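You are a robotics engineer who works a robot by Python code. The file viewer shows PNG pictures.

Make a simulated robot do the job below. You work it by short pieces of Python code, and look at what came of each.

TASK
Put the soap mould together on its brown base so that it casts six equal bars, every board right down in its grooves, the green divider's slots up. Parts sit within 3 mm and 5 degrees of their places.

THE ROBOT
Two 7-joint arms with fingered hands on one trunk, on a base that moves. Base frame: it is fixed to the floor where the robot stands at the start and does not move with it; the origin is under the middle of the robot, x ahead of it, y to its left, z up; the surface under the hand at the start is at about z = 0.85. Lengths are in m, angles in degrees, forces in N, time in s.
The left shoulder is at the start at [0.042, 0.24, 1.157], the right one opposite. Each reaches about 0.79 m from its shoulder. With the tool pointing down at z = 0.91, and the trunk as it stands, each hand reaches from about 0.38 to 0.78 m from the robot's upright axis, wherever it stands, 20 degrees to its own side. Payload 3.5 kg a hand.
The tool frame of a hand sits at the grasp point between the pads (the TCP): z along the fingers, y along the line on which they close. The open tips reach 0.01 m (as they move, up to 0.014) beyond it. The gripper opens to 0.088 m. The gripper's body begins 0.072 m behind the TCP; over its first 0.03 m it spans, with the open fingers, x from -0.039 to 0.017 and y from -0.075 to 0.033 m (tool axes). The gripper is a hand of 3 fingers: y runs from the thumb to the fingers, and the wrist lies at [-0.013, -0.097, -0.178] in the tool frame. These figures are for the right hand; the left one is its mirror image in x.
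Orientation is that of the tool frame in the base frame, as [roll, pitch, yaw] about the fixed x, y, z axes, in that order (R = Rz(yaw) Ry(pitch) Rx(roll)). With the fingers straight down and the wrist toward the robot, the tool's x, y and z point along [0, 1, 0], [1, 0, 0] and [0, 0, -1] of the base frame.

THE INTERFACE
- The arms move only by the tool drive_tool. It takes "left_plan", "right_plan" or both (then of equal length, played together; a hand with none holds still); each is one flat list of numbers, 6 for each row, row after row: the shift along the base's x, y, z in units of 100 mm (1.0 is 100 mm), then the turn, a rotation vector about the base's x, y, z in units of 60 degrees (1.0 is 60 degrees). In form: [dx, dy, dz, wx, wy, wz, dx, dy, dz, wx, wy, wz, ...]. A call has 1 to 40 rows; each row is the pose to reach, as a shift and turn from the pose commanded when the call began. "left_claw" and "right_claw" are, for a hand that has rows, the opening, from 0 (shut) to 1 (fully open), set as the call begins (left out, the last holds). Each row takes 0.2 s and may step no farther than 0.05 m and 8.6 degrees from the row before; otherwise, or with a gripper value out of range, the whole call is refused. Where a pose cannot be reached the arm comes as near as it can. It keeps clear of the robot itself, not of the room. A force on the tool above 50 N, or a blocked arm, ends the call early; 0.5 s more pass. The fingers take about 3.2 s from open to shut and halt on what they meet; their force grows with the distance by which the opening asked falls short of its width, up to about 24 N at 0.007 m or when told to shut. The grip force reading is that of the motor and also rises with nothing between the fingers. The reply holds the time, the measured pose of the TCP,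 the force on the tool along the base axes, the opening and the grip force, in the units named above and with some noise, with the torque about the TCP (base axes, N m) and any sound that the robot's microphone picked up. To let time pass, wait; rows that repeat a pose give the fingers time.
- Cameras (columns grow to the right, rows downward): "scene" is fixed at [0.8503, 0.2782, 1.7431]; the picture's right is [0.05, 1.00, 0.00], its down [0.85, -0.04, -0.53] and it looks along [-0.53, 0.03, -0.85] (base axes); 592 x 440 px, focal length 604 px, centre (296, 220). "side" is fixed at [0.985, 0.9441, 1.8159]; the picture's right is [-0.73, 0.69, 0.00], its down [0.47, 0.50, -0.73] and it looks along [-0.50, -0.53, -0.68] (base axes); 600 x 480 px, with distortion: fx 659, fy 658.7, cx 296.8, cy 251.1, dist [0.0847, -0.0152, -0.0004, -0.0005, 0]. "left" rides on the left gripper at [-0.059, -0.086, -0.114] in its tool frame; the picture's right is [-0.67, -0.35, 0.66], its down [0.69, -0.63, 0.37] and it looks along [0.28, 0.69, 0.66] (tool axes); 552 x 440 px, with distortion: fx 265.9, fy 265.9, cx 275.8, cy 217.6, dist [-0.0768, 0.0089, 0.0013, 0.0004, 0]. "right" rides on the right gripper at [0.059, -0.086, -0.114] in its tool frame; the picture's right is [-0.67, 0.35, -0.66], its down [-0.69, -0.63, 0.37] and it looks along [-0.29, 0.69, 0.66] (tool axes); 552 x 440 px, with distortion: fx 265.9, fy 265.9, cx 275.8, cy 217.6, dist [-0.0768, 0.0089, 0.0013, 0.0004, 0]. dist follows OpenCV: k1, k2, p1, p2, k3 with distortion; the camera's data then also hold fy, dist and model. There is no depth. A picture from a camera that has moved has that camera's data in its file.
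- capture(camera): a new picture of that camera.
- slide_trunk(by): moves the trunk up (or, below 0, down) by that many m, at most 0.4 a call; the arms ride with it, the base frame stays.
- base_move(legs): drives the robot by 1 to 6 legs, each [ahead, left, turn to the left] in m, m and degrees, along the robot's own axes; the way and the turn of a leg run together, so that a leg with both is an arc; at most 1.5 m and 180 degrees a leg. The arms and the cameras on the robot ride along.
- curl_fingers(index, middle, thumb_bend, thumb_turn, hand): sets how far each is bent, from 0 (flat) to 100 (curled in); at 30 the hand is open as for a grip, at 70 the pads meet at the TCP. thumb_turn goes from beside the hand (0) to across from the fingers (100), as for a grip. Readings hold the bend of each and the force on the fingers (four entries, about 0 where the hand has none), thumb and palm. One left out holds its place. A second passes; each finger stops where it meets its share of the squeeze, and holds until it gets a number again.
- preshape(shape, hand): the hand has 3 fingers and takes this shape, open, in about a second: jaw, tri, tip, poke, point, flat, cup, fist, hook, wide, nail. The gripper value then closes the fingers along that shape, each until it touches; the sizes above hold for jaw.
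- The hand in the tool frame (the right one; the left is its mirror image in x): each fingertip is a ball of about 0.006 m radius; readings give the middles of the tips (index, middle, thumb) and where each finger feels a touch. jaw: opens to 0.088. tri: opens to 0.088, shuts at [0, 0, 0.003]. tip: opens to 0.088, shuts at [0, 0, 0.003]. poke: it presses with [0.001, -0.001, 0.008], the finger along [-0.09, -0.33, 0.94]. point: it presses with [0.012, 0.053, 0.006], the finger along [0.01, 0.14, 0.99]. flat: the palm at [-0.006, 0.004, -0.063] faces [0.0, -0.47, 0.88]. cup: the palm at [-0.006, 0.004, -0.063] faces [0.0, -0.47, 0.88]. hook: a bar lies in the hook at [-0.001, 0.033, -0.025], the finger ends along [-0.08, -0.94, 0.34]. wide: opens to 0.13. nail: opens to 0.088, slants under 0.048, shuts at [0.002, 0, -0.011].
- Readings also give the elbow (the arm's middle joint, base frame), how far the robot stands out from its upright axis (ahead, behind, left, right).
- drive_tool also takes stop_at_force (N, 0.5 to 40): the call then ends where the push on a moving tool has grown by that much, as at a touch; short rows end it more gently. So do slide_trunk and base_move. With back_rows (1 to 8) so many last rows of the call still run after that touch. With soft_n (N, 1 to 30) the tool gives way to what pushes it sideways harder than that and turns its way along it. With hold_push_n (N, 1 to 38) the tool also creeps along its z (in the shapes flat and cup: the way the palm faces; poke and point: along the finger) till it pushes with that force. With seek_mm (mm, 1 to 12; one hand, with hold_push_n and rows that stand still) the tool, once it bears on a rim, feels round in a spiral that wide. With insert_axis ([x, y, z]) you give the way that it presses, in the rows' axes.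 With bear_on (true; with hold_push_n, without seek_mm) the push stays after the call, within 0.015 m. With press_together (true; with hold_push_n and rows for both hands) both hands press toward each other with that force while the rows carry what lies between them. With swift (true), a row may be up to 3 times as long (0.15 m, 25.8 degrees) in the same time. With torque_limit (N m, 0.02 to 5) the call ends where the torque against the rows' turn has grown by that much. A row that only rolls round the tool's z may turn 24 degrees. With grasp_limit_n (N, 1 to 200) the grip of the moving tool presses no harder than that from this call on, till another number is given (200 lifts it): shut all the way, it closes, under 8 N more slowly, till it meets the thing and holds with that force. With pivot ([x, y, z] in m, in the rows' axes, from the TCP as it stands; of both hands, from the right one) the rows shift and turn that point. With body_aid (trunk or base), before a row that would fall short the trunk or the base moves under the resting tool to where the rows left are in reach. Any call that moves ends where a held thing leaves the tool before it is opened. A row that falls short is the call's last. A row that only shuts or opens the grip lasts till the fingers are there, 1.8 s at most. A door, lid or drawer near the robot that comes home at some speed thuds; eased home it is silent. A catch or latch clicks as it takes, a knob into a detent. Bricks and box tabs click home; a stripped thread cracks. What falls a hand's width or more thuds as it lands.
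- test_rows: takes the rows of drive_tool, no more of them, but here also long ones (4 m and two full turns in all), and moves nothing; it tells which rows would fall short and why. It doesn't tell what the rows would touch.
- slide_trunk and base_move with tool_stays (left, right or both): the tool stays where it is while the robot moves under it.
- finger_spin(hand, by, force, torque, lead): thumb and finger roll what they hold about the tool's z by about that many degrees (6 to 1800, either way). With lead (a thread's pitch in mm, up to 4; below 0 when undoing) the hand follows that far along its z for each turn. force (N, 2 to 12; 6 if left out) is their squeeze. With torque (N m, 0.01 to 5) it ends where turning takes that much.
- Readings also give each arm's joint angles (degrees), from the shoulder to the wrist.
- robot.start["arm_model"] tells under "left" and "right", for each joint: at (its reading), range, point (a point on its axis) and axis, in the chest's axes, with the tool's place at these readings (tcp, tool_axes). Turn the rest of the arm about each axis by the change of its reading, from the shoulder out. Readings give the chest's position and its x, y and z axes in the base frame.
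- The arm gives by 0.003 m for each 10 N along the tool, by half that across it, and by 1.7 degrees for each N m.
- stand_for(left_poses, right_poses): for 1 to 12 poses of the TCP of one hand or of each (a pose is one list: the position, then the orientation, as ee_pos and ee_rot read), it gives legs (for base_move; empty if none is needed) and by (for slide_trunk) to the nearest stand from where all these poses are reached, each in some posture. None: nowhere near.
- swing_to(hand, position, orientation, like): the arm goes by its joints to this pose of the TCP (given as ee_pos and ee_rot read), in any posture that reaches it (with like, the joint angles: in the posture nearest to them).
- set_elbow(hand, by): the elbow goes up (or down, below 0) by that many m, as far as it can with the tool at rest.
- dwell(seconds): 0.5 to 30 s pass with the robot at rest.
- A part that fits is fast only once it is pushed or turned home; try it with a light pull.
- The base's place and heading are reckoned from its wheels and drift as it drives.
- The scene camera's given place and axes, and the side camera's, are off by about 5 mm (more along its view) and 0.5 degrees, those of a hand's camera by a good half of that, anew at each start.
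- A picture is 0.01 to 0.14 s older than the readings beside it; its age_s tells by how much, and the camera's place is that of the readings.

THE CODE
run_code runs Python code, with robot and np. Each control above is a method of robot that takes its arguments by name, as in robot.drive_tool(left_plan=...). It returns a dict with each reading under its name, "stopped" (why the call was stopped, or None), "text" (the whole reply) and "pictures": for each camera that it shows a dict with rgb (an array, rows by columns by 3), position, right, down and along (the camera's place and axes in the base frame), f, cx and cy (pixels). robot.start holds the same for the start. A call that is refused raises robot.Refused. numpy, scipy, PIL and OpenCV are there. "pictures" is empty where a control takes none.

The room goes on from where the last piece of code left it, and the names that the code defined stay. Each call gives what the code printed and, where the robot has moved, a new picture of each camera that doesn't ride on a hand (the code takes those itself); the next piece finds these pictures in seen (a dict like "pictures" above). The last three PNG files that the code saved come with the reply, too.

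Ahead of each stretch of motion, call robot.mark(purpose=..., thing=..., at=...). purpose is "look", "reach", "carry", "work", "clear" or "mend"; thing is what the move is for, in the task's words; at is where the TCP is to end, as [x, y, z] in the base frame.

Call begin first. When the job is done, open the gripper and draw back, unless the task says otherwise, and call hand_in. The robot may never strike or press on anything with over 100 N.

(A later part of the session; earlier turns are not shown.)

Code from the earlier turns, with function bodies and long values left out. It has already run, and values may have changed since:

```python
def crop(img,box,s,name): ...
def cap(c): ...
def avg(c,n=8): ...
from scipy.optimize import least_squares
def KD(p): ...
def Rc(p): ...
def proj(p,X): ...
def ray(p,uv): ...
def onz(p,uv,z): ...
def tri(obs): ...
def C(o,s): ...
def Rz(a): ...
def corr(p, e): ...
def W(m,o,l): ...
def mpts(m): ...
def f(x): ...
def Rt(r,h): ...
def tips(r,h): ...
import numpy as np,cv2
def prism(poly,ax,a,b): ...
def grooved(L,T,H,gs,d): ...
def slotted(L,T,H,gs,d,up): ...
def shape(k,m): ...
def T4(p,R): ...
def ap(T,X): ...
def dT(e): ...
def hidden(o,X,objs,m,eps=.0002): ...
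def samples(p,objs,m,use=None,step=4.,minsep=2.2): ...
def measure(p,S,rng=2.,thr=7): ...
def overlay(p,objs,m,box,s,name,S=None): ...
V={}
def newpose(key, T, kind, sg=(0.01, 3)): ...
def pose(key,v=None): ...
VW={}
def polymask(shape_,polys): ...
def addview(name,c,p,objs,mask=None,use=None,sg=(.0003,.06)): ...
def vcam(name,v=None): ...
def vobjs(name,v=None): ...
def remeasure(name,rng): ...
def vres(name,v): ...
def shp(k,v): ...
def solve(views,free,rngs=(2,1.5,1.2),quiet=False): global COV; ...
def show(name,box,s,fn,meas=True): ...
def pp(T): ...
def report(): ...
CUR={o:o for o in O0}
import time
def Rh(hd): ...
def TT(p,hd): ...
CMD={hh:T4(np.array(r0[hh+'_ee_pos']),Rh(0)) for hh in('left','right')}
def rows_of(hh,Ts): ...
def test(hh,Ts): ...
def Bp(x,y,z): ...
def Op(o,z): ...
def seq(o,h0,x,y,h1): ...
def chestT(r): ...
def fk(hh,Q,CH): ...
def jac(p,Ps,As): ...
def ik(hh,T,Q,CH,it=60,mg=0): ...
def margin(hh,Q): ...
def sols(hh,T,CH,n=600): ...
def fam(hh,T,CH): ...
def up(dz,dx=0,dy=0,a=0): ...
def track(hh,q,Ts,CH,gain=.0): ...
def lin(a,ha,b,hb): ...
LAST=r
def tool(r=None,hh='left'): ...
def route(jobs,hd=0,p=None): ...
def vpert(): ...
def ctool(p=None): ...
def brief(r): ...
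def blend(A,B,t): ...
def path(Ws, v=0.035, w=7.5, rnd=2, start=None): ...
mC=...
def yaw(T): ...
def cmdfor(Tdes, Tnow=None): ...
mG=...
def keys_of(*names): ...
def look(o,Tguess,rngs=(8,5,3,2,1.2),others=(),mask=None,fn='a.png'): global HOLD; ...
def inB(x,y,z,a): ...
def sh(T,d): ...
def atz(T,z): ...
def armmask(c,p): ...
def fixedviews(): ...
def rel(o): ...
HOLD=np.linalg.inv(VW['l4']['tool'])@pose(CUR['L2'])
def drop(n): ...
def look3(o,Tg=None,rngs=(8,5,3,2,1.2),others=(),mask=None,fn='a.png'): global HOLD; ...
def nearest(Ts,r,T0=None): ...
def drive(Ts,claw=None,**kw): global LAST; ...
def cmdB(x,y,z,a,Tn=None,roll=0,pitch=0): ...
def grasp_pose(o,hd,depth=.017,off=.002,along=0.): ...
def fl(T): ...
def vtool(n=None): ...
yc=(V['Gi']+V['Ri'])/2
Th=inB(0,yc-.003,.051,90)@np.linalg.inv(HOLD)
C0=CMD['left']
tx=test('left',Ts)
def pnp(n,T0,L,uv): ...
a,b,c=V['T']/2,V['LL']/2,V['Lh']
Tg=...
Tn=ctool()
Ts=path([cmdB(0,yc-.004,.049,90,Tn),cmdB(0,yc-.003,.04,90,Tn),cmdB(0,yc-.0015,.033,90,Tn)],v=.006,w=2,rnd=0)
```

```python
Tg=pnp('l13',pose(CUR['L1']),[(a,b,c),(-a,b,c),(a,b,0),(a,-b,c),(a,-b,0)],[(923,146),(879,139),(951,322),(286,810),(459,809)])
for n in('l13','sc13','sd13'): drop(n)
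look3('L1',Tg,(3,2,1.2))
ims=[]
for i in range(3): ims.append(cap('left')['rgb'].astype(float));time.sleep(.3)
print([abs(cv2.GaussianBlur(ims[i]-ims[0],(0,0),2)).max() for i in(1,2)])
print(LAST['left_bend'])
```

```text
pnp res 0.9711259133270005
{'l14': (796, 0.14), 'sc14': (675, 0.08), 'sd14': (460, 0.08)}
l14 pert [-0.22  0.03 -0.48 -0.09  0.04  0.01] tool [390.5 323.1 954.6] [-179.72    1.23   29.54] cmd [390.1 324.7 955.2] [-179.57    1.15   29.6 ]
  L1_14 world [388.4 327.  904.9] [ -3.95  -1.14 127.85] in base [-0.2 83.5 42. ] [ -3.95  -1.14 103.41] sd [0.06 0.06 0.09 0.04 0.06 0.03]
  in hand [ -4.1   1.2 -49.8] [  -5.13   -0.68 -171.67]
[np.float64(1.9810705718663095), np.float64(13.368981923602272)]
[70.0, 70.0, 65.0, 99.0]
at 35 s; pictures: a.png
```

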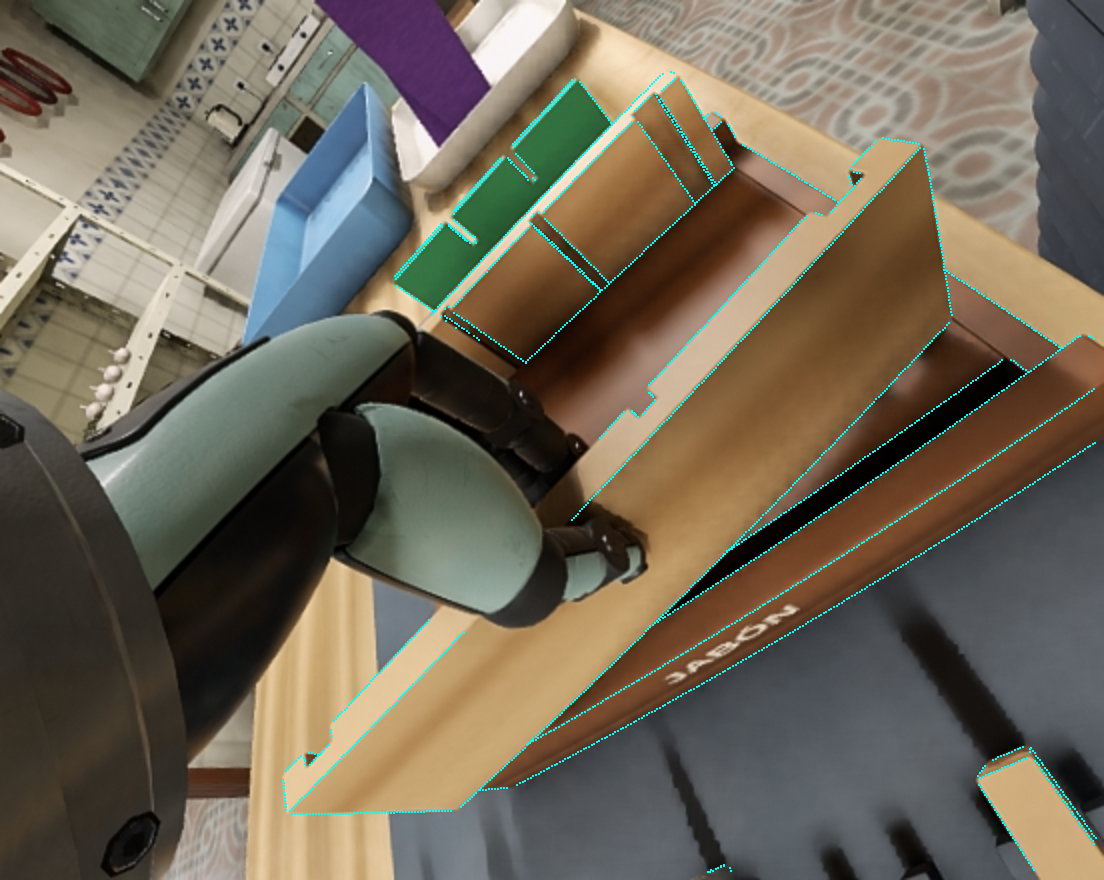

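```python
robot.mark(purpose='mend',thing='second long side board',at=fl(inB(0,yc,.0158,90)@np.linalg.inv(HOLD)))
Tn=ctool()
Ts=path([cmdB(0,.080,.046,102,Tn,-3.5),cmdB(0,.070,.045,96,Tn,-1),cmdB(0,.069,.038,94,Tn)],v=.006,w=2,rnd=1)
r=drive(Ts,claw=0,grasp_limit_n=12)
def coarse(o,Tg=None):
    # search the swivel of the held board in the hand picture
    p=corr(cap('left'),np.array([V[f'left.{i}'] for i in range(6)]));p['mask']=polymask(p['rgb'].shape,mG)
    Tn=ctool();Tg=Tn@HOLD if Tg is None else Tg
    im=cv2.GaussianBlur(p['rgb'].astype(np.float32),(0,0),2);gx=cv2.Sobel(im,cv2.CV_32F,1,0)/8;gy=cv2.Sobel(im,cv2.CV_32F,0,1)/8
    S=samples(p,{o:Tg},V,step=5,minsep=0);e=shp(o[0],V)[S['I']];X=e[:,0]+S['t'][:,None]*(e[:,1]-e[:,0]);D=e[:,1]-e[:,0];D/=np.linalg.norm(D,axis=1)[:,None]
    pv=ap(np.linalg.inv(Tg)@Tn,np.array([0,-.002,.003]))
    def mk(x): return Tg@T4(pv,np.eye(3))@dT(x)@T4(-pv,np.eye(3))
    def score(x):
        T=mk(x);uv=proj(p,ap(T,X));t=proj(p,ap(T,X+D*1e-4))-uv;t/=np.linalg.norm(t,axis=1)[:,None];i=uv[:,1].astype(int).clip(0,439);j=uv[:,0].astype(int).clip(0,551)
        gn=np.linalg.norm(-gx[i,j]*t[:,1:]+gy[i,j]*t[:,:1],axis=1);gt=np.linalg.norm(gx[i,j]*t[:,:1]+gy[i,j]*t[:,1:],axis=1)
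        return -np.sqrt(np.clip(gn-gt,0,25)).mean()
    from scipy.optimize import differential_evolution
    s=min([differential_evolution(score,[(-.004,.004)]*3+[(-7,7),(-8,8),(-15,15)],popsize=25,maxiter=70,seed=k,polish=False,strategy='randtobest1bin',tol=.002) for k in range(2)],key=lambda s:s.fun);print('coarse',s.x,s.fun,score(np.zeros(6)));return mk(s.x)
time.sleep(1);look3('L1',coarse('L1'),(3,2,1.2))
```

```text
t 36.8 stop None pos [0.3959, 0.3121, 0.9508] rot [178.8, 5.0, 20.1] F [-0.7, -0.6, -1.4] Tq [-0.03, -0.01, -0.01] w 0.0066 gf 11.9
   ff [6.1, 5.4, 0.1, 0.0, 11.5, 0.1] tips [[-0.0063, 0.0076, 0.0029], [0.0088, 0.0068, 0.0029], [-0.0005, -0.0122, 0.003]] q [13.4, 47.8, -16.7, 86.3, 110.3, -85.6, -37.8]
   > left_touch: [[-0.0058, 0.0044, 0.0032], [0.0089, 0.0023, 0.0039], [-0.0008, -0.0076, 0.003]]
   > left joints allow a turn about the tool's z of: [200.0, -170.0]
coarse [-0.0016 -0.001  -0.0014  2.585  -0.5752 -5.677 ] -3.561790214134397 -1.3877613758953216
{'l15': (841, 0.12), 'sc15': (650, 0.09), 'sd15': (491, 0.08)}
l15 pert [-0.5   0.75 -0.17  0.02  0.14  0.02] tool [397.8 311.6 950.5] [178.8    4.8   20.15] cmd [398.2 313.8 951.2] [178.73   4.9   20.14]
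  L1_15 world [393.4 313.2 899.8] [  2.24  -0.91 112.94] in base [-1.3 68.9 37. ] [ 2.24 -0.91 88.5 ] sd [0.06 0.05 0.08 0.04 0.07 0.03]
  in hand [ -4.1   0.7 -50.7] [  -2.61   -1.88 -177.14]
at 37 s; pictures: scene, side, a.png
```

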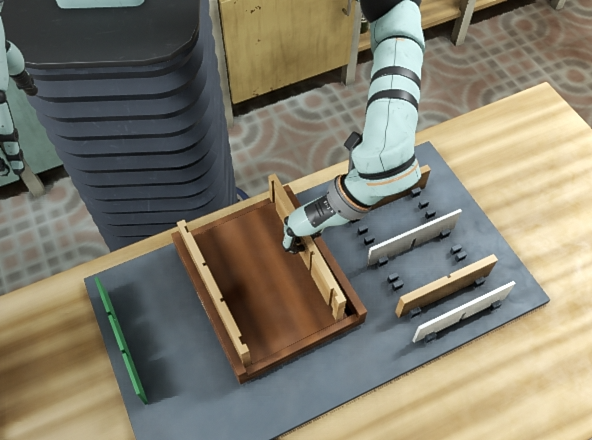

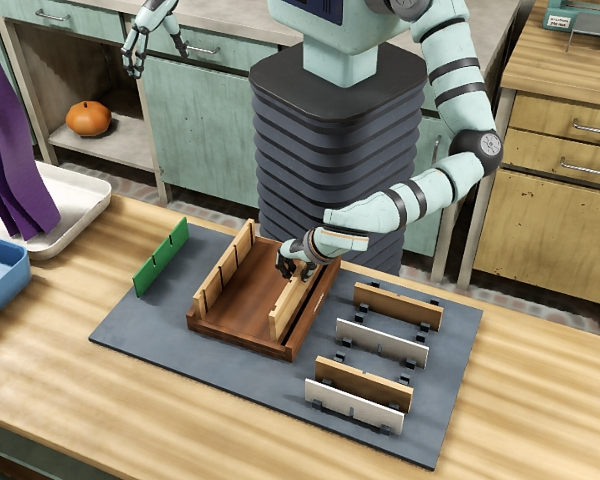

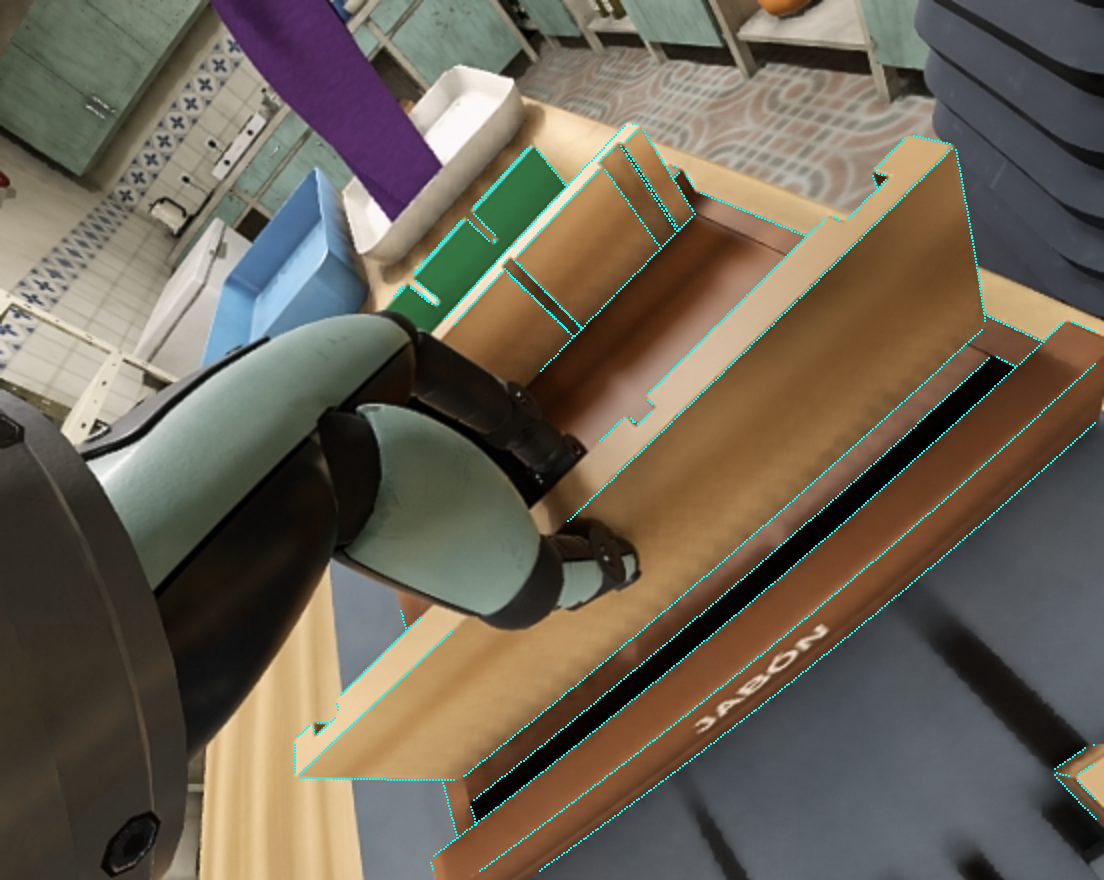

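```python
robot.mark(purpose='carry',thing='second long side board',at=fl(inB(0,yc,.0158,90)@np.linalg.inv(HOLD)))
Tn=ctool()
Ts=path([cmdB(0,.080,.034,90,Tn),cmdB(0,yc+.0007,.031,90,Tn)],v=.005,w=1.2,rnd=1)
r=drive(Ts)
time.sleep(1);look3('L1',coarse('L1'),(3,2,1.2))
```

```text
t 38.4 stop None pos [0.3873, 0.3291, 0.9427] rot [177.8, 2.6, 21.5] F [0.1, 0.8, -1.2] Tq [-0.05, 0.01, 0.05] w 0.0066 gf 11.9
   ff [7.0, 4.9, 0.0, 0.1, 11.5, 0.0] tips [[-0.0063, 0.0076, 0.0029], [0.0088, 0.0068, 0.0029], [-0.0005, -0.0122, 0.003]] q [9.3, 48.3, -13.6, 87.4, 109.3, -82.7, -41.8]
   > left_touch: [[-0.0057, 0.004, 0.0034], [0.0087, 0.0038, 0.0034], [0.0008, -0.0078, 0.0024]]
   > left joints allow a turn about the tool's z of: [200.0, -160.0]
coarse [-0.0018 -0.0003  0.0008  2.2519  5.4593 -0.8649] -3.572180814561612 -1.9335379530715815
{'l16': (689, 0.18), 'sc16': (616, 0.09), 'sd16': (453, 0.08)}
l16 pert [-0.96  1.01 -0.51  0.05  0.1   0.02] tool [389.9 328.1 944. ] [177.78   2.33  21.65] cmd [389.9 330.6 945.4] [177.93   2.61  21.57]
  L1_16 world [387.7 329.  893.6] [  1.48   0.73 114.07] in base [-0.1 85.6 30.8] [ 1.48  0.73 89.63] sd [0.1  0.05 0.1  0.04 0.11 0.03]
  in hand [ -3.6   0.3 -50.3] [  -0.95   -1.39 -177.61]
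at 38 s; pictures: scene, side, a.png
```

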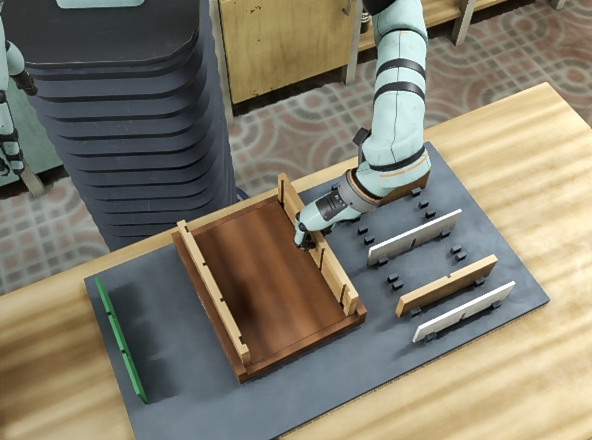

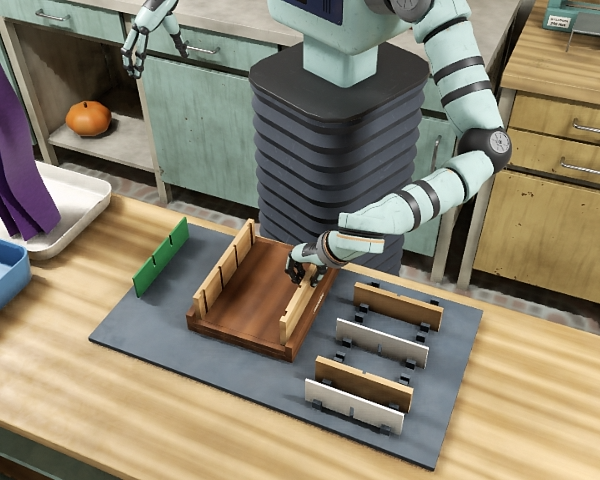

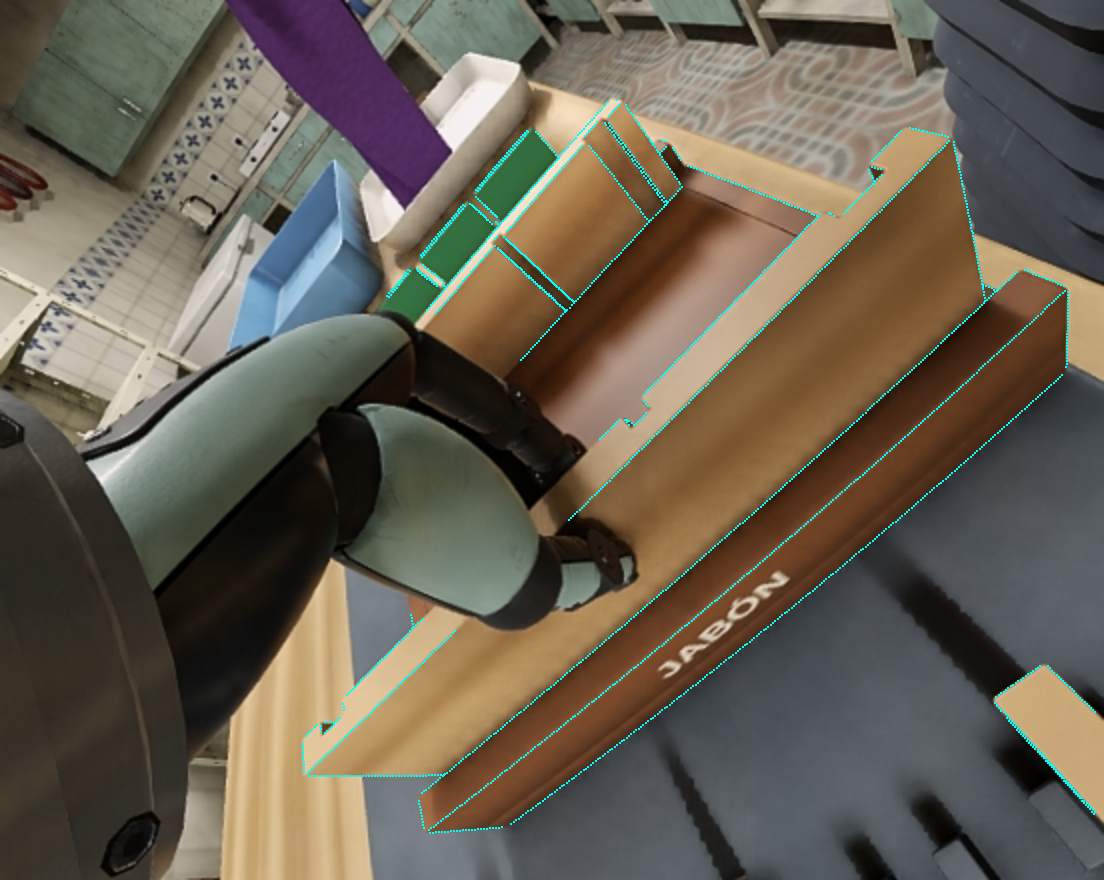

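```python
Tn=ctool()
Ts=[cmdB(0,yc+dy,z,90.2,Tn,0,.3) for dy,z in[(.0008,.031),(.001,.0305),(.001,.029),(.001,.027),(.0008,.024),(.0005,.021),(.0003,.018),(.0003,.0155),(.0003,.014)]]
r=drive(Ts,stop_at_force=5)
look3('L1')
```

```text
t 40.7 stop stopped in row 9 (left hand): the force on the tool changed by as much as was asked; the commanded pose now lies on the row's line, as far along as the tool got pos [0.3874, 0.3302, 0.9338] rot [178.2, 1.3, 22.3] F [0.9, 0.2, -1.1] Tq [-0.01, 0.0, 0.07] w 0.0067 gf 11.9
   ff [6.6, 5.5, 0.0, 0.0, 11.4, 0.1] tips [[-0.0063, 0.0076, 0.0029], [0.0088, 0.0068, 0.0029], [0.0002, -0.0127, 0.0034]] q [8.2, 47.3, -13.6, 87.4, 106.6, -80.7, -43.2]
   > left_touch: [[-0.0058, 0.0044, 0.0025], [0.0083, 0.004, 0.0033], [0.0005, -0.0092, 0.0031]]
   > left joints allow a turn about the tool's z of: [200.0, -150.0]
   > stopped in row 9 (left hand): the force on the tool changed by as much as was asked; the commanded pose now lies on the row's line, as far along as the tool got
{'l17': (728, 0.17), 'sc17': (637, 0.09), 'sd17': (446, 0.08)}
l17 pert [-0.57  0.03 -0.41  0.    0.12 -0.06] tool [389.  329.3 933.3] [178.22   1.03  22.17] cmd [388.6 330.6 933.8] [178.42   1.16  22.17]
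  L1_17 world [387.8 329.7 882.9] [  0.14   1.19 114.46] in base [ 0.4 86.2 20.1] [ 0.14  1.19 90.02] sd [0.11 0.06 0.09 0.04 0.12 0.03]
  in hand [ -2.3  -0.  -50.3] [  -0.96   -0.54 -177.73]
at 41 s; pictures: scene, side, a.png
```

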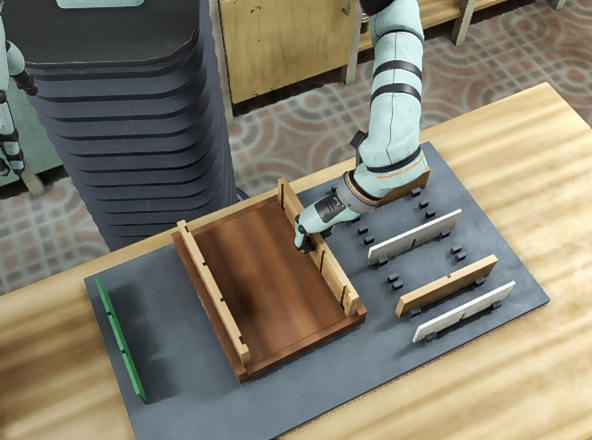

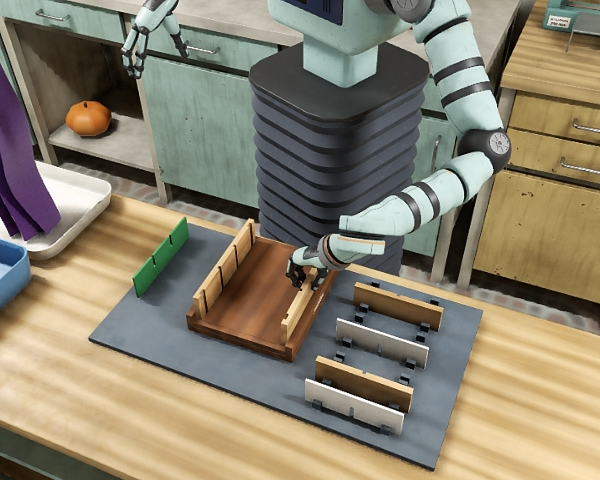

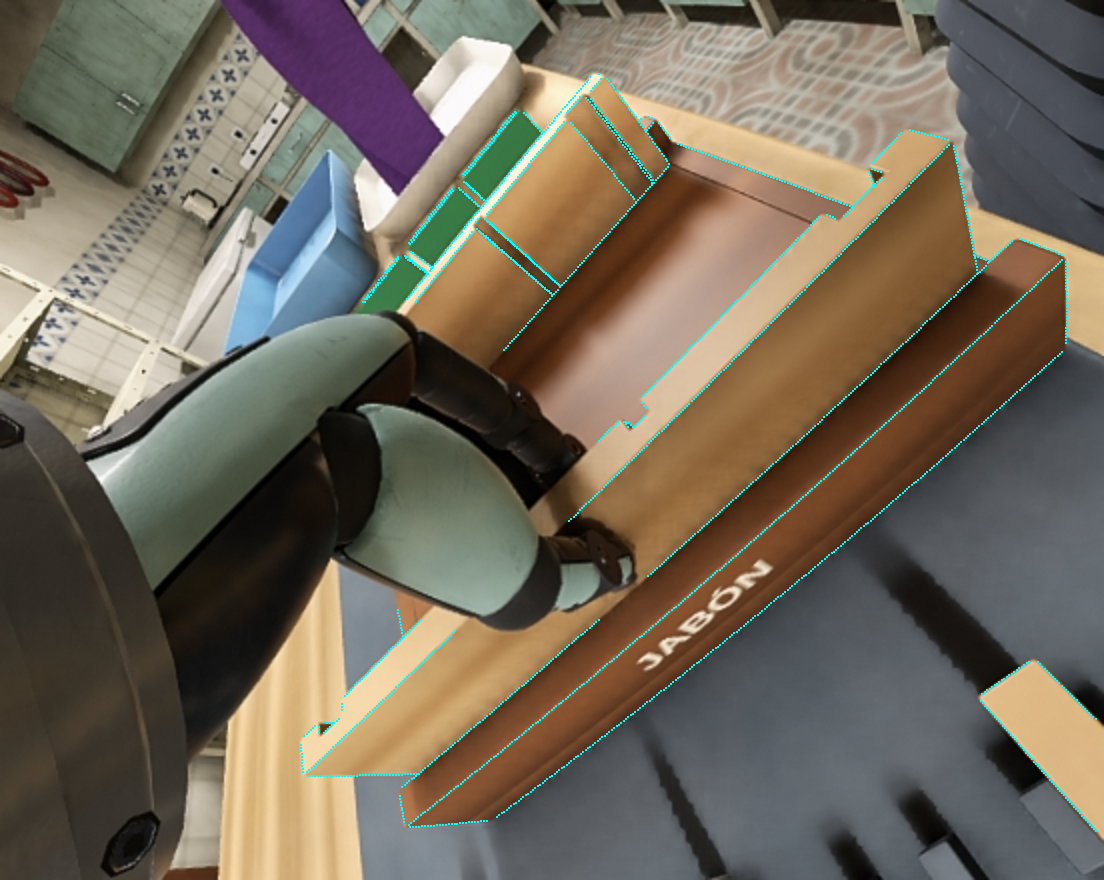

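```python
Tn=ctool()
Ts=[cmdB(-.0002,yc+.0003,z,90.,Tn,0,.3) for z in[.018,.0158,.014]]
r=drive(Ts)
look3('L1',fn=None)
```

```text
t 41.5 stop None pos [0.3864, 0.329, 0.9279] rot [179.1, 0.8, 22.2] F [2.6, -0.9, 3.1] Tq [-0.02, 0.0, 0.05] w 0.0067 gf 11.9
   ff [6.9, 5.8, 0.0, 0.0, 11.7, 0.0] tips [[-0.0063, 0.0076, 0.0029], [0.0088, 0.0068, 0.0029], [0.0, -0.0121, 0.0021]] q [8.1, 47.0, -14.0, 87.5, 105.0, -80.0, -43.1]
   > left_touch: [[-0.005, 0.004, 0.0024], [0.0091, 0.0036, 0.0023], [0.0006, -0.008, 0.003]]
   > left joints allow a turn about the tool's z of: [200.0, -150.0]
{'l18': (748, 0.17), 'sc18': (605, 0.09), 'sd18': (450, 0.08)}
l18 pert [-0.12 -0.17  0.55 -0.02  0.14  0.07] tool [388.1 328.9 929.4] [178.98   0.72  22.29] cmd [388.2 329.8 927.7] [179.32   1.05  22.17]
  L1_18 world [386.9 329.8 878.6] [ -0.    -0.08 114.45] in base [-0.4 86.7 15.8] [-0.   -0.08 90.01] sd [0.14 0.05 0.09 0.04 0.15 0.03]
  in hand [ -2.2  -0.1 -50.7] [  -0.76   -1.07 -177.84]
at 42 s; pictures: scene, side
```

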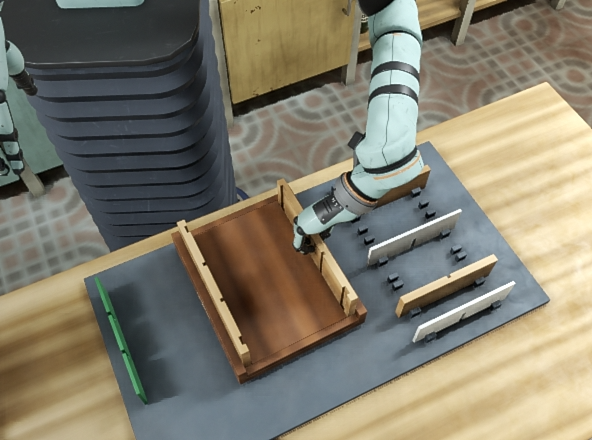

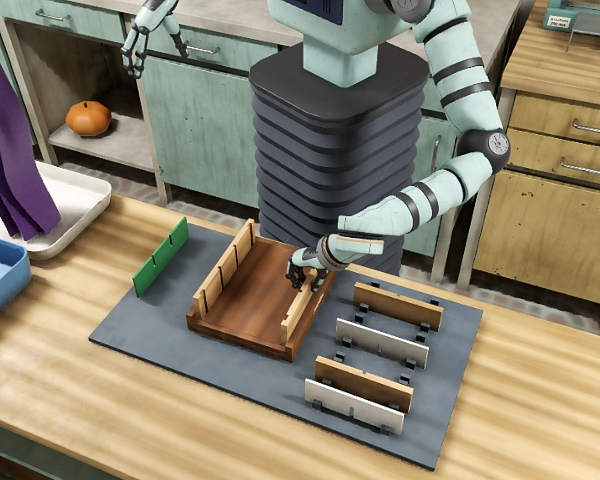

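```python
def leave_and_reach(prev,o,thing,hd,along=0.,claw=.34,off=.002,others=(),depth=.017,hov=.035):
    C0=CMD['left']
    robot.mark(purpose='clear',thing=prev,at=fl(atz(C0,.98)))
    r=drive([C0],claw=claw)
    G=grasp_pose(o,hd,depth,off,along);Hv=sh(G,[0,0,hov])
    robot.mark(purpose='reach',thing=thing,at=fl(G))
    Ts=path([atz(C0,.972),atz(C0,.995),atz(G,.995),atz(G,.965),Hv],v=.03,w=7.5)
    tx=test('left',Ts);print(len(Ts),tx)
    assert tx.startswith('every') and r['left_grip_width']>claw*.088-.005
    r=drive(Ts)
    look3(None,others=others,mask=mC,rngs=(4,2.5,1.5))
leave_and_reach('second long side board','E1','end board',yaw(pose('E1')),along=.009,others=['L1','L2'])
```

```text
t 43.7 stop None pos [0.3863, 0.329, 0.9282] rot [179.0, 0.9, 22.1] F [0.5, 0.1, -0.1] Tq [0.04, 0.0, 0.0] w 0.0286 gf 0.1
   ff [0.0, 0.1, 0.0, 0.1, 0.1, 0.1] tips [[-0.0057, 0.0211, 0.003], [0.009, 0.0217, 0.0029], [-0.0005, -0.0225, 0.003]] q [8.1, 47.0, -14.1, 87.6, 105.0, -80.1, -42.9]
   > left_mean force: [0.12, 0.07, 0.27]
   > left joints allow a turn about the tool's z of: [200.0, -150.0]
18 every row is in reach
left fingertips at the last pose, as now bent (base frame): [[0.296, 0.468, 0.932], [0.291, 0.481, 0.932], [0.255, 0.456, 0.932]]
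t 47.7 stop None pos [0.2733, 0.4638, 0.9368] rot [179.9, -0.2, 112.7] F [-1.1, 0.8, 0.9] Tq [-0.02, -0.01, 0.0] w 0.0289 gf 0.1
   ff [0.1, 0.1, 0.0, 0.0, 0.1, 0.0] tips [[-0.0047, 0.0203, 0.0037], [0.009, 0.0217, 0.0029], [-0.0005, -0.0225, 0.003]] q [-28.0, 35.9, 10.9, 116.8, 41.0, -66.9, 45.1]
   > left joints allow a turn about the tool's z of: [280.0, -190.0]
{'l19': (518, 0.14), 'sc19': (686, 0.09), 'sd19': (507, 0.07)}
l19 pert [-0.69 -0.45  0.47  0.05  0.03  0.01] tool [274.  463.5 936. ] [179.98  -0.33 112.93] cmd [277.1 465.9 936.3] [180.     0.   112.77]
  L1_19 world [386.9 329.6 878.7] [ -0.02   0.14 114.44] in base [-0.5 86.5 15.8] [-0.02  0.14 90.  ] sd [0.2  0.15 0.16 0.09 0.19 0.03]
  L2_19 world [458.5 172.3 878.7] [  0.05   0.11 -65.58] in base [ -0.5 -86.4  15.9] [  0.05   0.11 -90.02] sd [0.31 0.17 0.18 0.09 0.27 0.04]
at 48 s; pictures: scene, side, a.png
```

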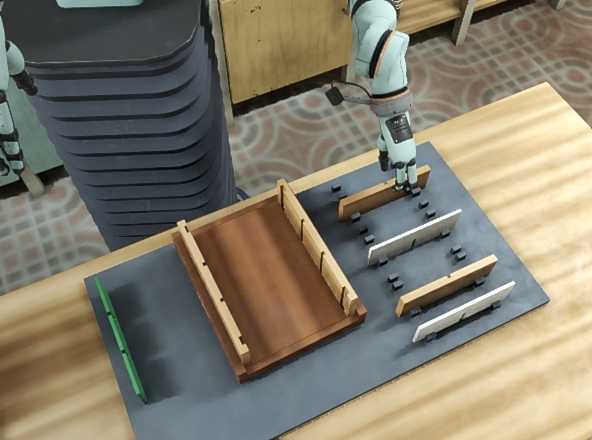

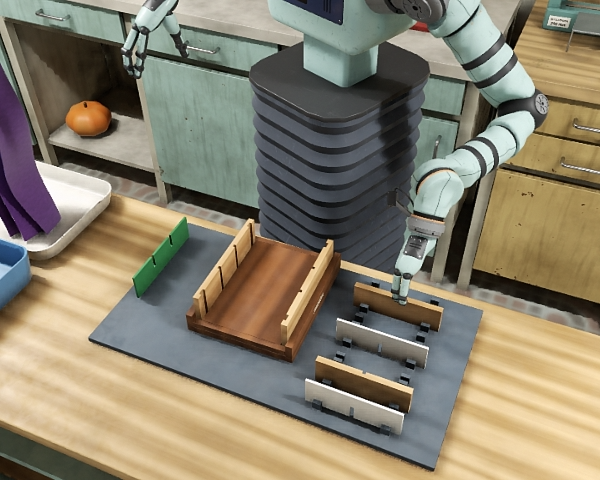

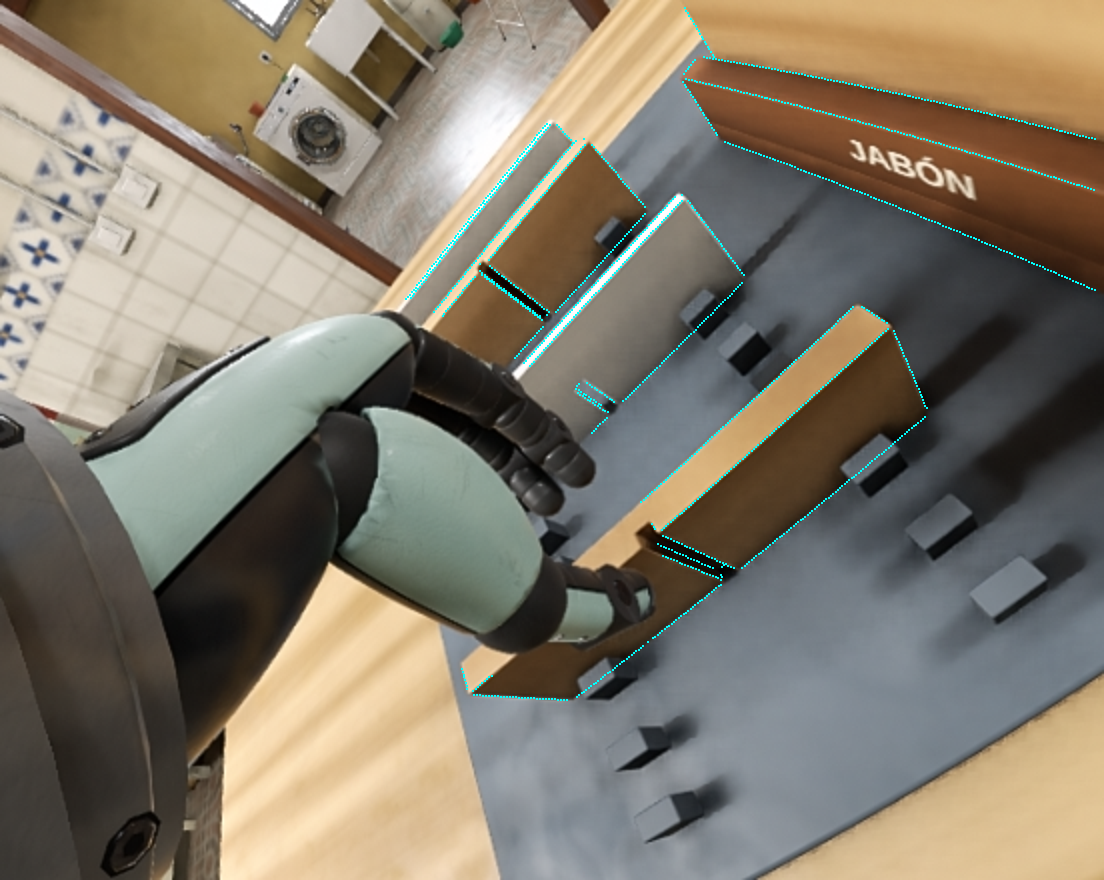

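```python
def pick(o,hd,along=0.,off=.002,depth=.017,lim=12):
    CMD['left']=vtool();G=grasp_pose(o,hd,depth,off,along)
    r=drive(path([atz(G,CMD['left'][2,3]-.012),G],v=.012,rnd=1))
    assert r['stopped'] is None and np.linalg.norm(r['left_ft_force'])<3
    r=drive([G],claw=0,grasp_limit_n=lim)
    look3(o,pose(CUR[o]),fn='b.png')
    assert r['left_finger forces'][4]>lim*.5
def carry(o,thing,x,y,a,mid=None,zh=.091):
    CMD['left']=ctool();C0=CMD['left']
    Th=inB(x,y,zh,a)@np.linalg.inv(HOLD);print(pp(Th))
    robot.mark(purpose='carry',thing=thing,at=fl(inB(x,y,V['Fh'],a)@np.linalg.inv(HOLD)))
    zc=Th[2,3]+.022
    Ws=[atz(C0,C0[2,3]+.06),atz(C0,zc)]+([] if mid is None else [atz(T,zc) for T in mid(C0,Th)])+[atz(Th,zc),Th]
    Ts=path(Ws,v=.025,w=6.5)
    tx=test('left',Ts);print(len(Ts),tx);assert tx.startswith('every')
    drive(Ts);time.sleep(1);look3(o,coarse(o),(3,2,1.2))
pick('E1',yaw(pose('E1')),along=.009)
carry('E1','end board',V['Ly2']-.0005,0,0)
```

```text
t 48.9 stop None pos [0.2767, 0.4677, 0.8999] rot [-179.7, 0.3, 112.8] F [-0.8, -0.8, 0.6] Tq [-0.01, 0.03, 0.0] w 0.0289 gf 0.1
   ff [0.1, 0.1, 0.1, 0.0, 0.0, 0.1] tips [[-0.0047, 0.0203, 0.0037], [0.009, 0.0217, 0.0029], [-0.0005, -0.0225, 0.003]] q [-26.2, 34.3, 8.4, 109.9, 37.8, -60.3, 41.6]
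   > left joints allow a turn about the tool's z of: [40.0, -180.0]
t 50.6 stop None pos [0.2763, 0.4675, 0.8999] rot [-179.7, 0.3, 112.8] F [-1.1, 0.3, 0.8] Tq [-0.01, 0.01, -0.05] w 0.0075 gf 11.8
   ff [7.0, 3.8, 0.1, 0.0, 11.8, 0.0] tips [[-0.0037, 0.0104, 0.0025], [0.0089, 0.0109, 0.0029], [0.0002, -0.0089, 0.0024]] q [-26.2, 34.2, 8.4, 109.9, 37.8, -60.4, 41.6]
   > left_mean force: [-0.24, -0.12, 0.06]
   > left_touch: [[-0.0042, 0.0073, 0.0024], [0.0098, 0.0073, 0.0033], [0.0002, -0.0057, 0.0026]]
   > left joints allow a turn about the tool's z of: [40.0, -180.0]
{'l20': (406, 0.25), 'sc20': (657, 0.1), 'sd20': (471, 0.08)}
l20 pert [-0.34  0.71  0.52 -0.05 -0.    0.05] tool [279.  465.4 901.3] [-179.74    0.18  112.87] cmd [277.1 465.9 901.3] [180.     0.   112.77]
  E1_20 world [277.5 457.4 864.6] [-2.99  0.58 21.38] in base [-47.2 248.2   1.8] [-2.99  0.58 -3.06] sd [0.15 0.12 0.16 0.11 0.21 0.08]
  in hand [ -4.3  -6.7 -36.8] [-2.81  0.32 -1.49]
[516.1 298.8 990.9] [179.6   -2.8  115.93]
18 every row is in reach
left fingertips at the last pose, as now bent (base frame): [[0.525, 0.3, 0.986], [0.521, 0.313, 0.987], [0.506, 0.296, 0.987]]
t 54.6 stop None pos [0.5134, 0.2972, 0.9895] rot [179.6, -2.6, 115.5] F [-0.2, -0.3, -0.7] Tq [-0.02, -0.07, -0.01] w 0.0078 gf 12.2
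   ff [7.4, 3.8, 0.1, 0.0, 11.3, 0.0] tips [[-0.0054, 0.0111, 0.0028], [0.0091, 0.0103, 0.0021], [0.0002, -0.0089, 0.0024]] q [22.0, 24.2, -13.6, 93.4, 31.8, -98.7, 73.6]
   > left_touch: [[-0.0048, 0.0069, 0.0028], [0.0098, 0.0059, 0.0026], [0.0, -0.0062, 0.0025]]
   > left joints allow a turn about the tool's z of: [140.0, -100.0]
coarse [ 0.004  -0.0037 -0.0003  2.9878  3.7501  2.7657] -3.2188651008621996 -1.4066645960326494
{'l21': (531, 0.14), 'sc21': (569, 0.1), 'sd21': (440, 0.09)}
l21 pert [-0.68  0.55  0.09  0.09 -0.09 -0.02] tool [516.  297.5 989.4] [179.64  -2.61 115.58] cmd [516.1 298.8 990.9] [179.6   -2.8  115.93]
  E1_21 world [517.5 291.2 951.6] [ 3.23  4.02 26.94] in base [102.5  -2.5  88.8] [3.23 4.02 2.5 ] sd [0.07 0.06 0.07 0.05 0.08 0.04]
  in hand [ -1.6  -8.  -37.5] [0.62 4.44 1.18]
at 55 s; pictures: scene, side, b.png, a.png
```

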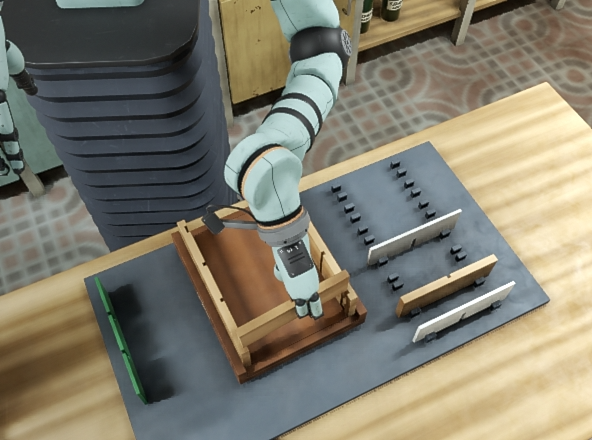

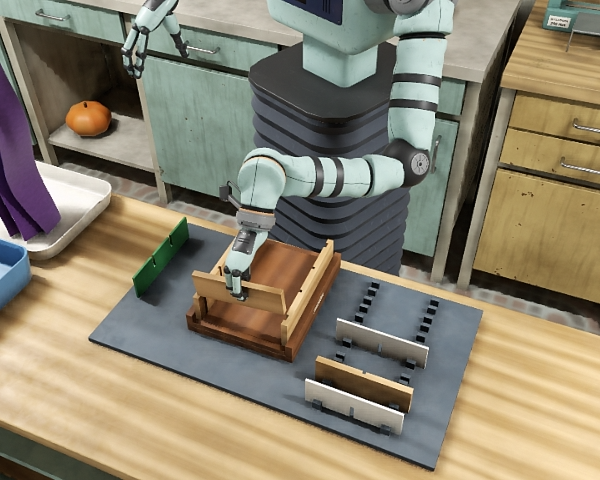

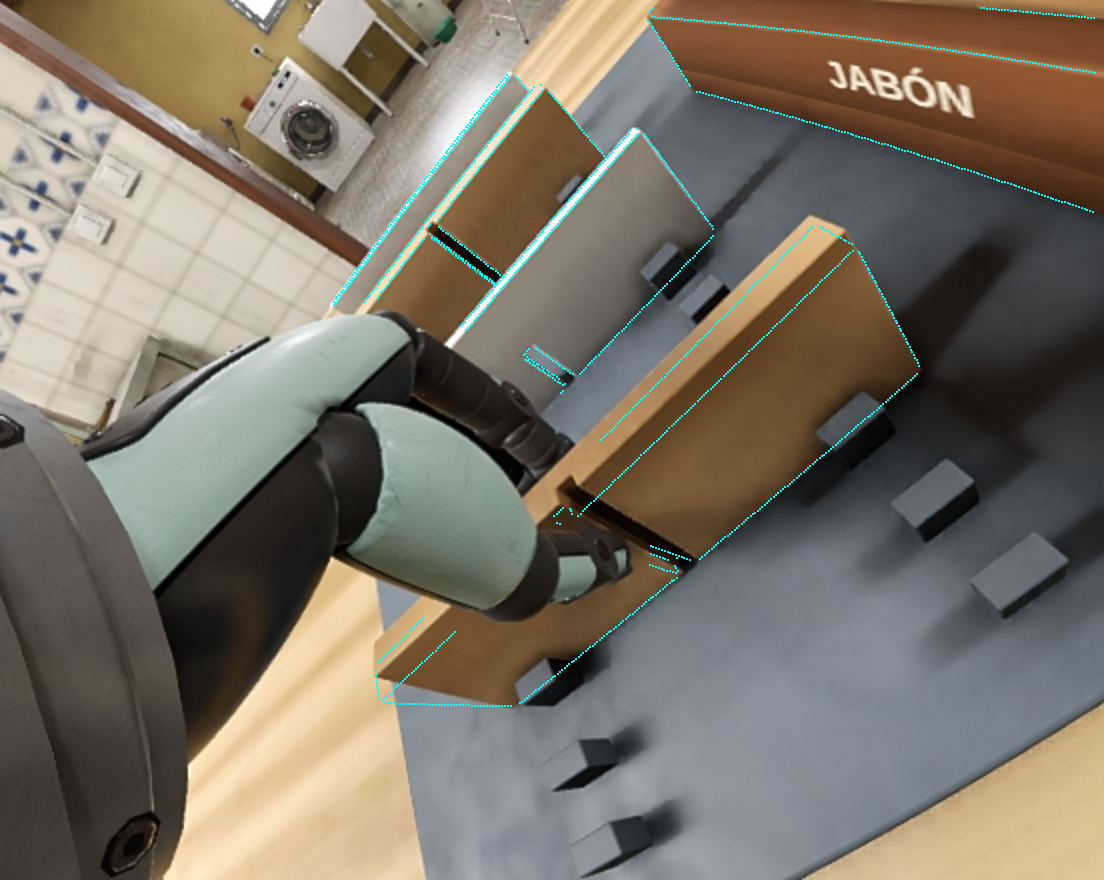

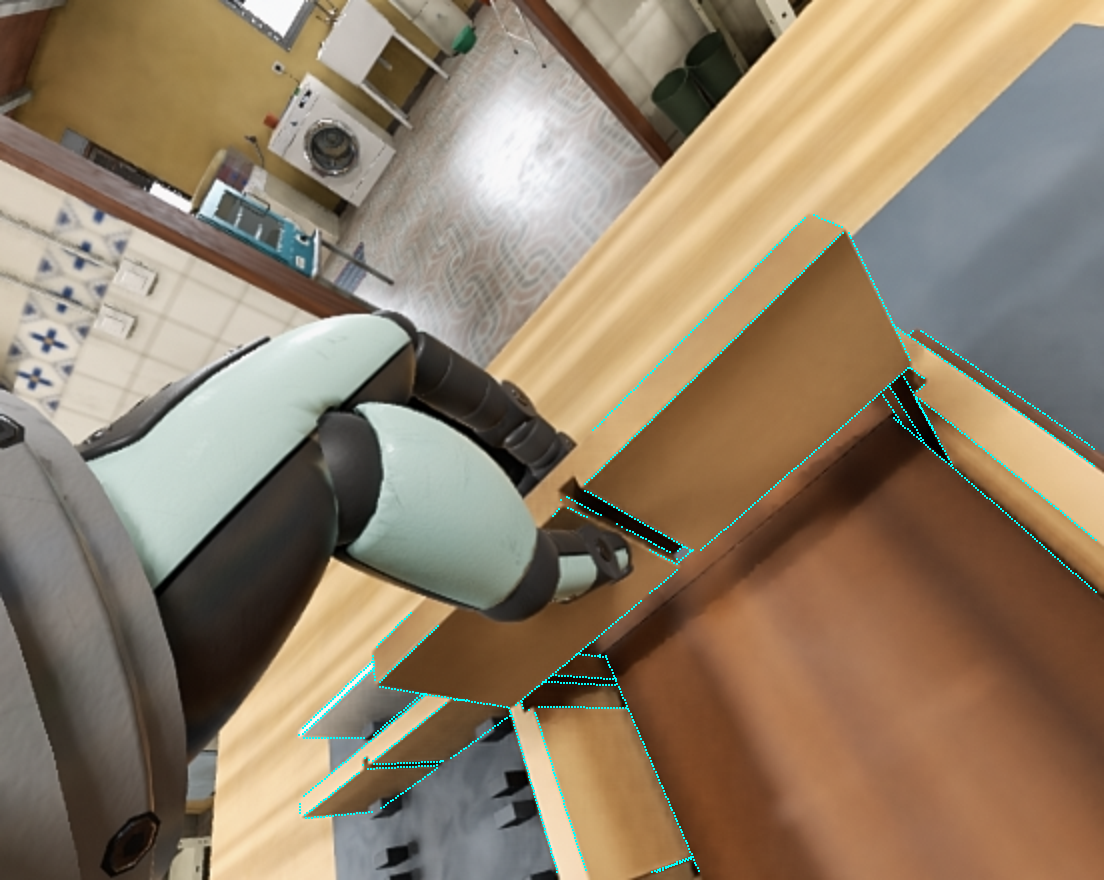

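```python
for n in('l20','sc20','sd20'): drop(n)
def slotpos(yl):
    # groove centres at the top of both sides, in base frame; yl>0 is far
    a=ap(rel('L2'),np.array([-V['T']/2+V['Gd'],yl,V['Lh']]));b=ap(rel('L1'),np.array([-V['T']/2+V['Gd'],-yl,V['Lh']]));return a,b
print(slotpos(V['Ly2']))
def ends(o):
    L=V[o[0]+'L']/2;print(o,'bottom ends',(ap(rel(o),np.array([[0,-L,0],[0,L,0]]))*1000).round(1).tolist())
xs=np.mean(slotpos(V['Ly2']),0)[0]
Tn=ctool()
Ts=path([cmdB(xs,0,.089,0,Tn),cmdB(xs,0,.087,0,Tn)],v=.004,w=2.5,rnd=0)
r=drive(Ts)
time.sleep(1);look3('E1',coarse('E1'),(3,2,1.2),others=['L1','L2']);ends('E1');print(slotpos(V['Ly2']))
```

```text
(array([ 0.1004, -0.0857,  0.0834]), array([0.1004, 0.0858, 0.0833]))
t 55.8 stop None pos [0.5086, 0.3027, 0.9875] rot [175.4, 0.4, 113.5] F [0.2, -0.5, -0.8] Tq [-0.02, 0.02, -0.01] w 0.0078 gf 12.1
   ff [7.4, 4.0, 0.0, 0.0, 11.3, 0.0] tips [[-0.0054, 0.0111, 0.0028], [0.0091, 0.0103, 0.0021], [0.0002, -0.0089, 0.0024]] q [17.6, 26.8, -14.4, 97.7, 29.1, -90.8, 72.2]
   > left_touch: [[-0.0058, 0.0067, 0.0032], [0.0088, 0.0056, 0.0031], [0.0001, -0.0056, 0.0031]]
   > left joints allow a turn about the tool's z of: [160.0, -110.0]
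coarse [ 0.0001 -0.0004 -0.0005  1.2063  0.2369 -0.1724] -3.664488820389789 -2.8276034158401093
{'l22': (550, 0.12), 'sc22': (568, 0.09), 'sd22': (451, 0.08)}
l22 pert [-0.3   0.54 -0.37  0.04 -0.04  0.04] tool [509.6 301.8 988.2] [175.38   0.28 113.56] cmd [510.2 301.1 988.7] [175.53   0.37 113.63]
  E1_22 world [513.4 295.  950.3] [ 1.44  0.06 24.65] in base [100.4   2.7  87.5] [1.44 0.06 0.21] sd [0.09 0.07 0.11 0.05 0.08 0.04]
  L1_22 world [386.8 329.6 878.6] [  0.02   0.11 114.48] in base [-0.6 86.5 15.8] [ 0.02  0.11 90.04] sd [0.23 0.11 0.16 0.11 0.21 0.05]
  L2_22 world [458.3 172.1 878.5] [  0.     0.17 -65.62] in base [ -0.7 -86.4  15.7] [  0.     0.17 -90.06] sd [0.16 0.13 0.18 0.1  0.14 0.04]
  in hand [ -2.3  -7.6 -37.8] [1.81 4.67 1.1 ]
E1 bottom ends [[100.7, -81.3, 85.4], [100.1, 86.7, 89.6]]
(array([ 0.1002, -0.0858,  0.0831]), array([0.1004, 0.0859, 0.0832]))
at 56 s; pictures: scene, side, a.png
```

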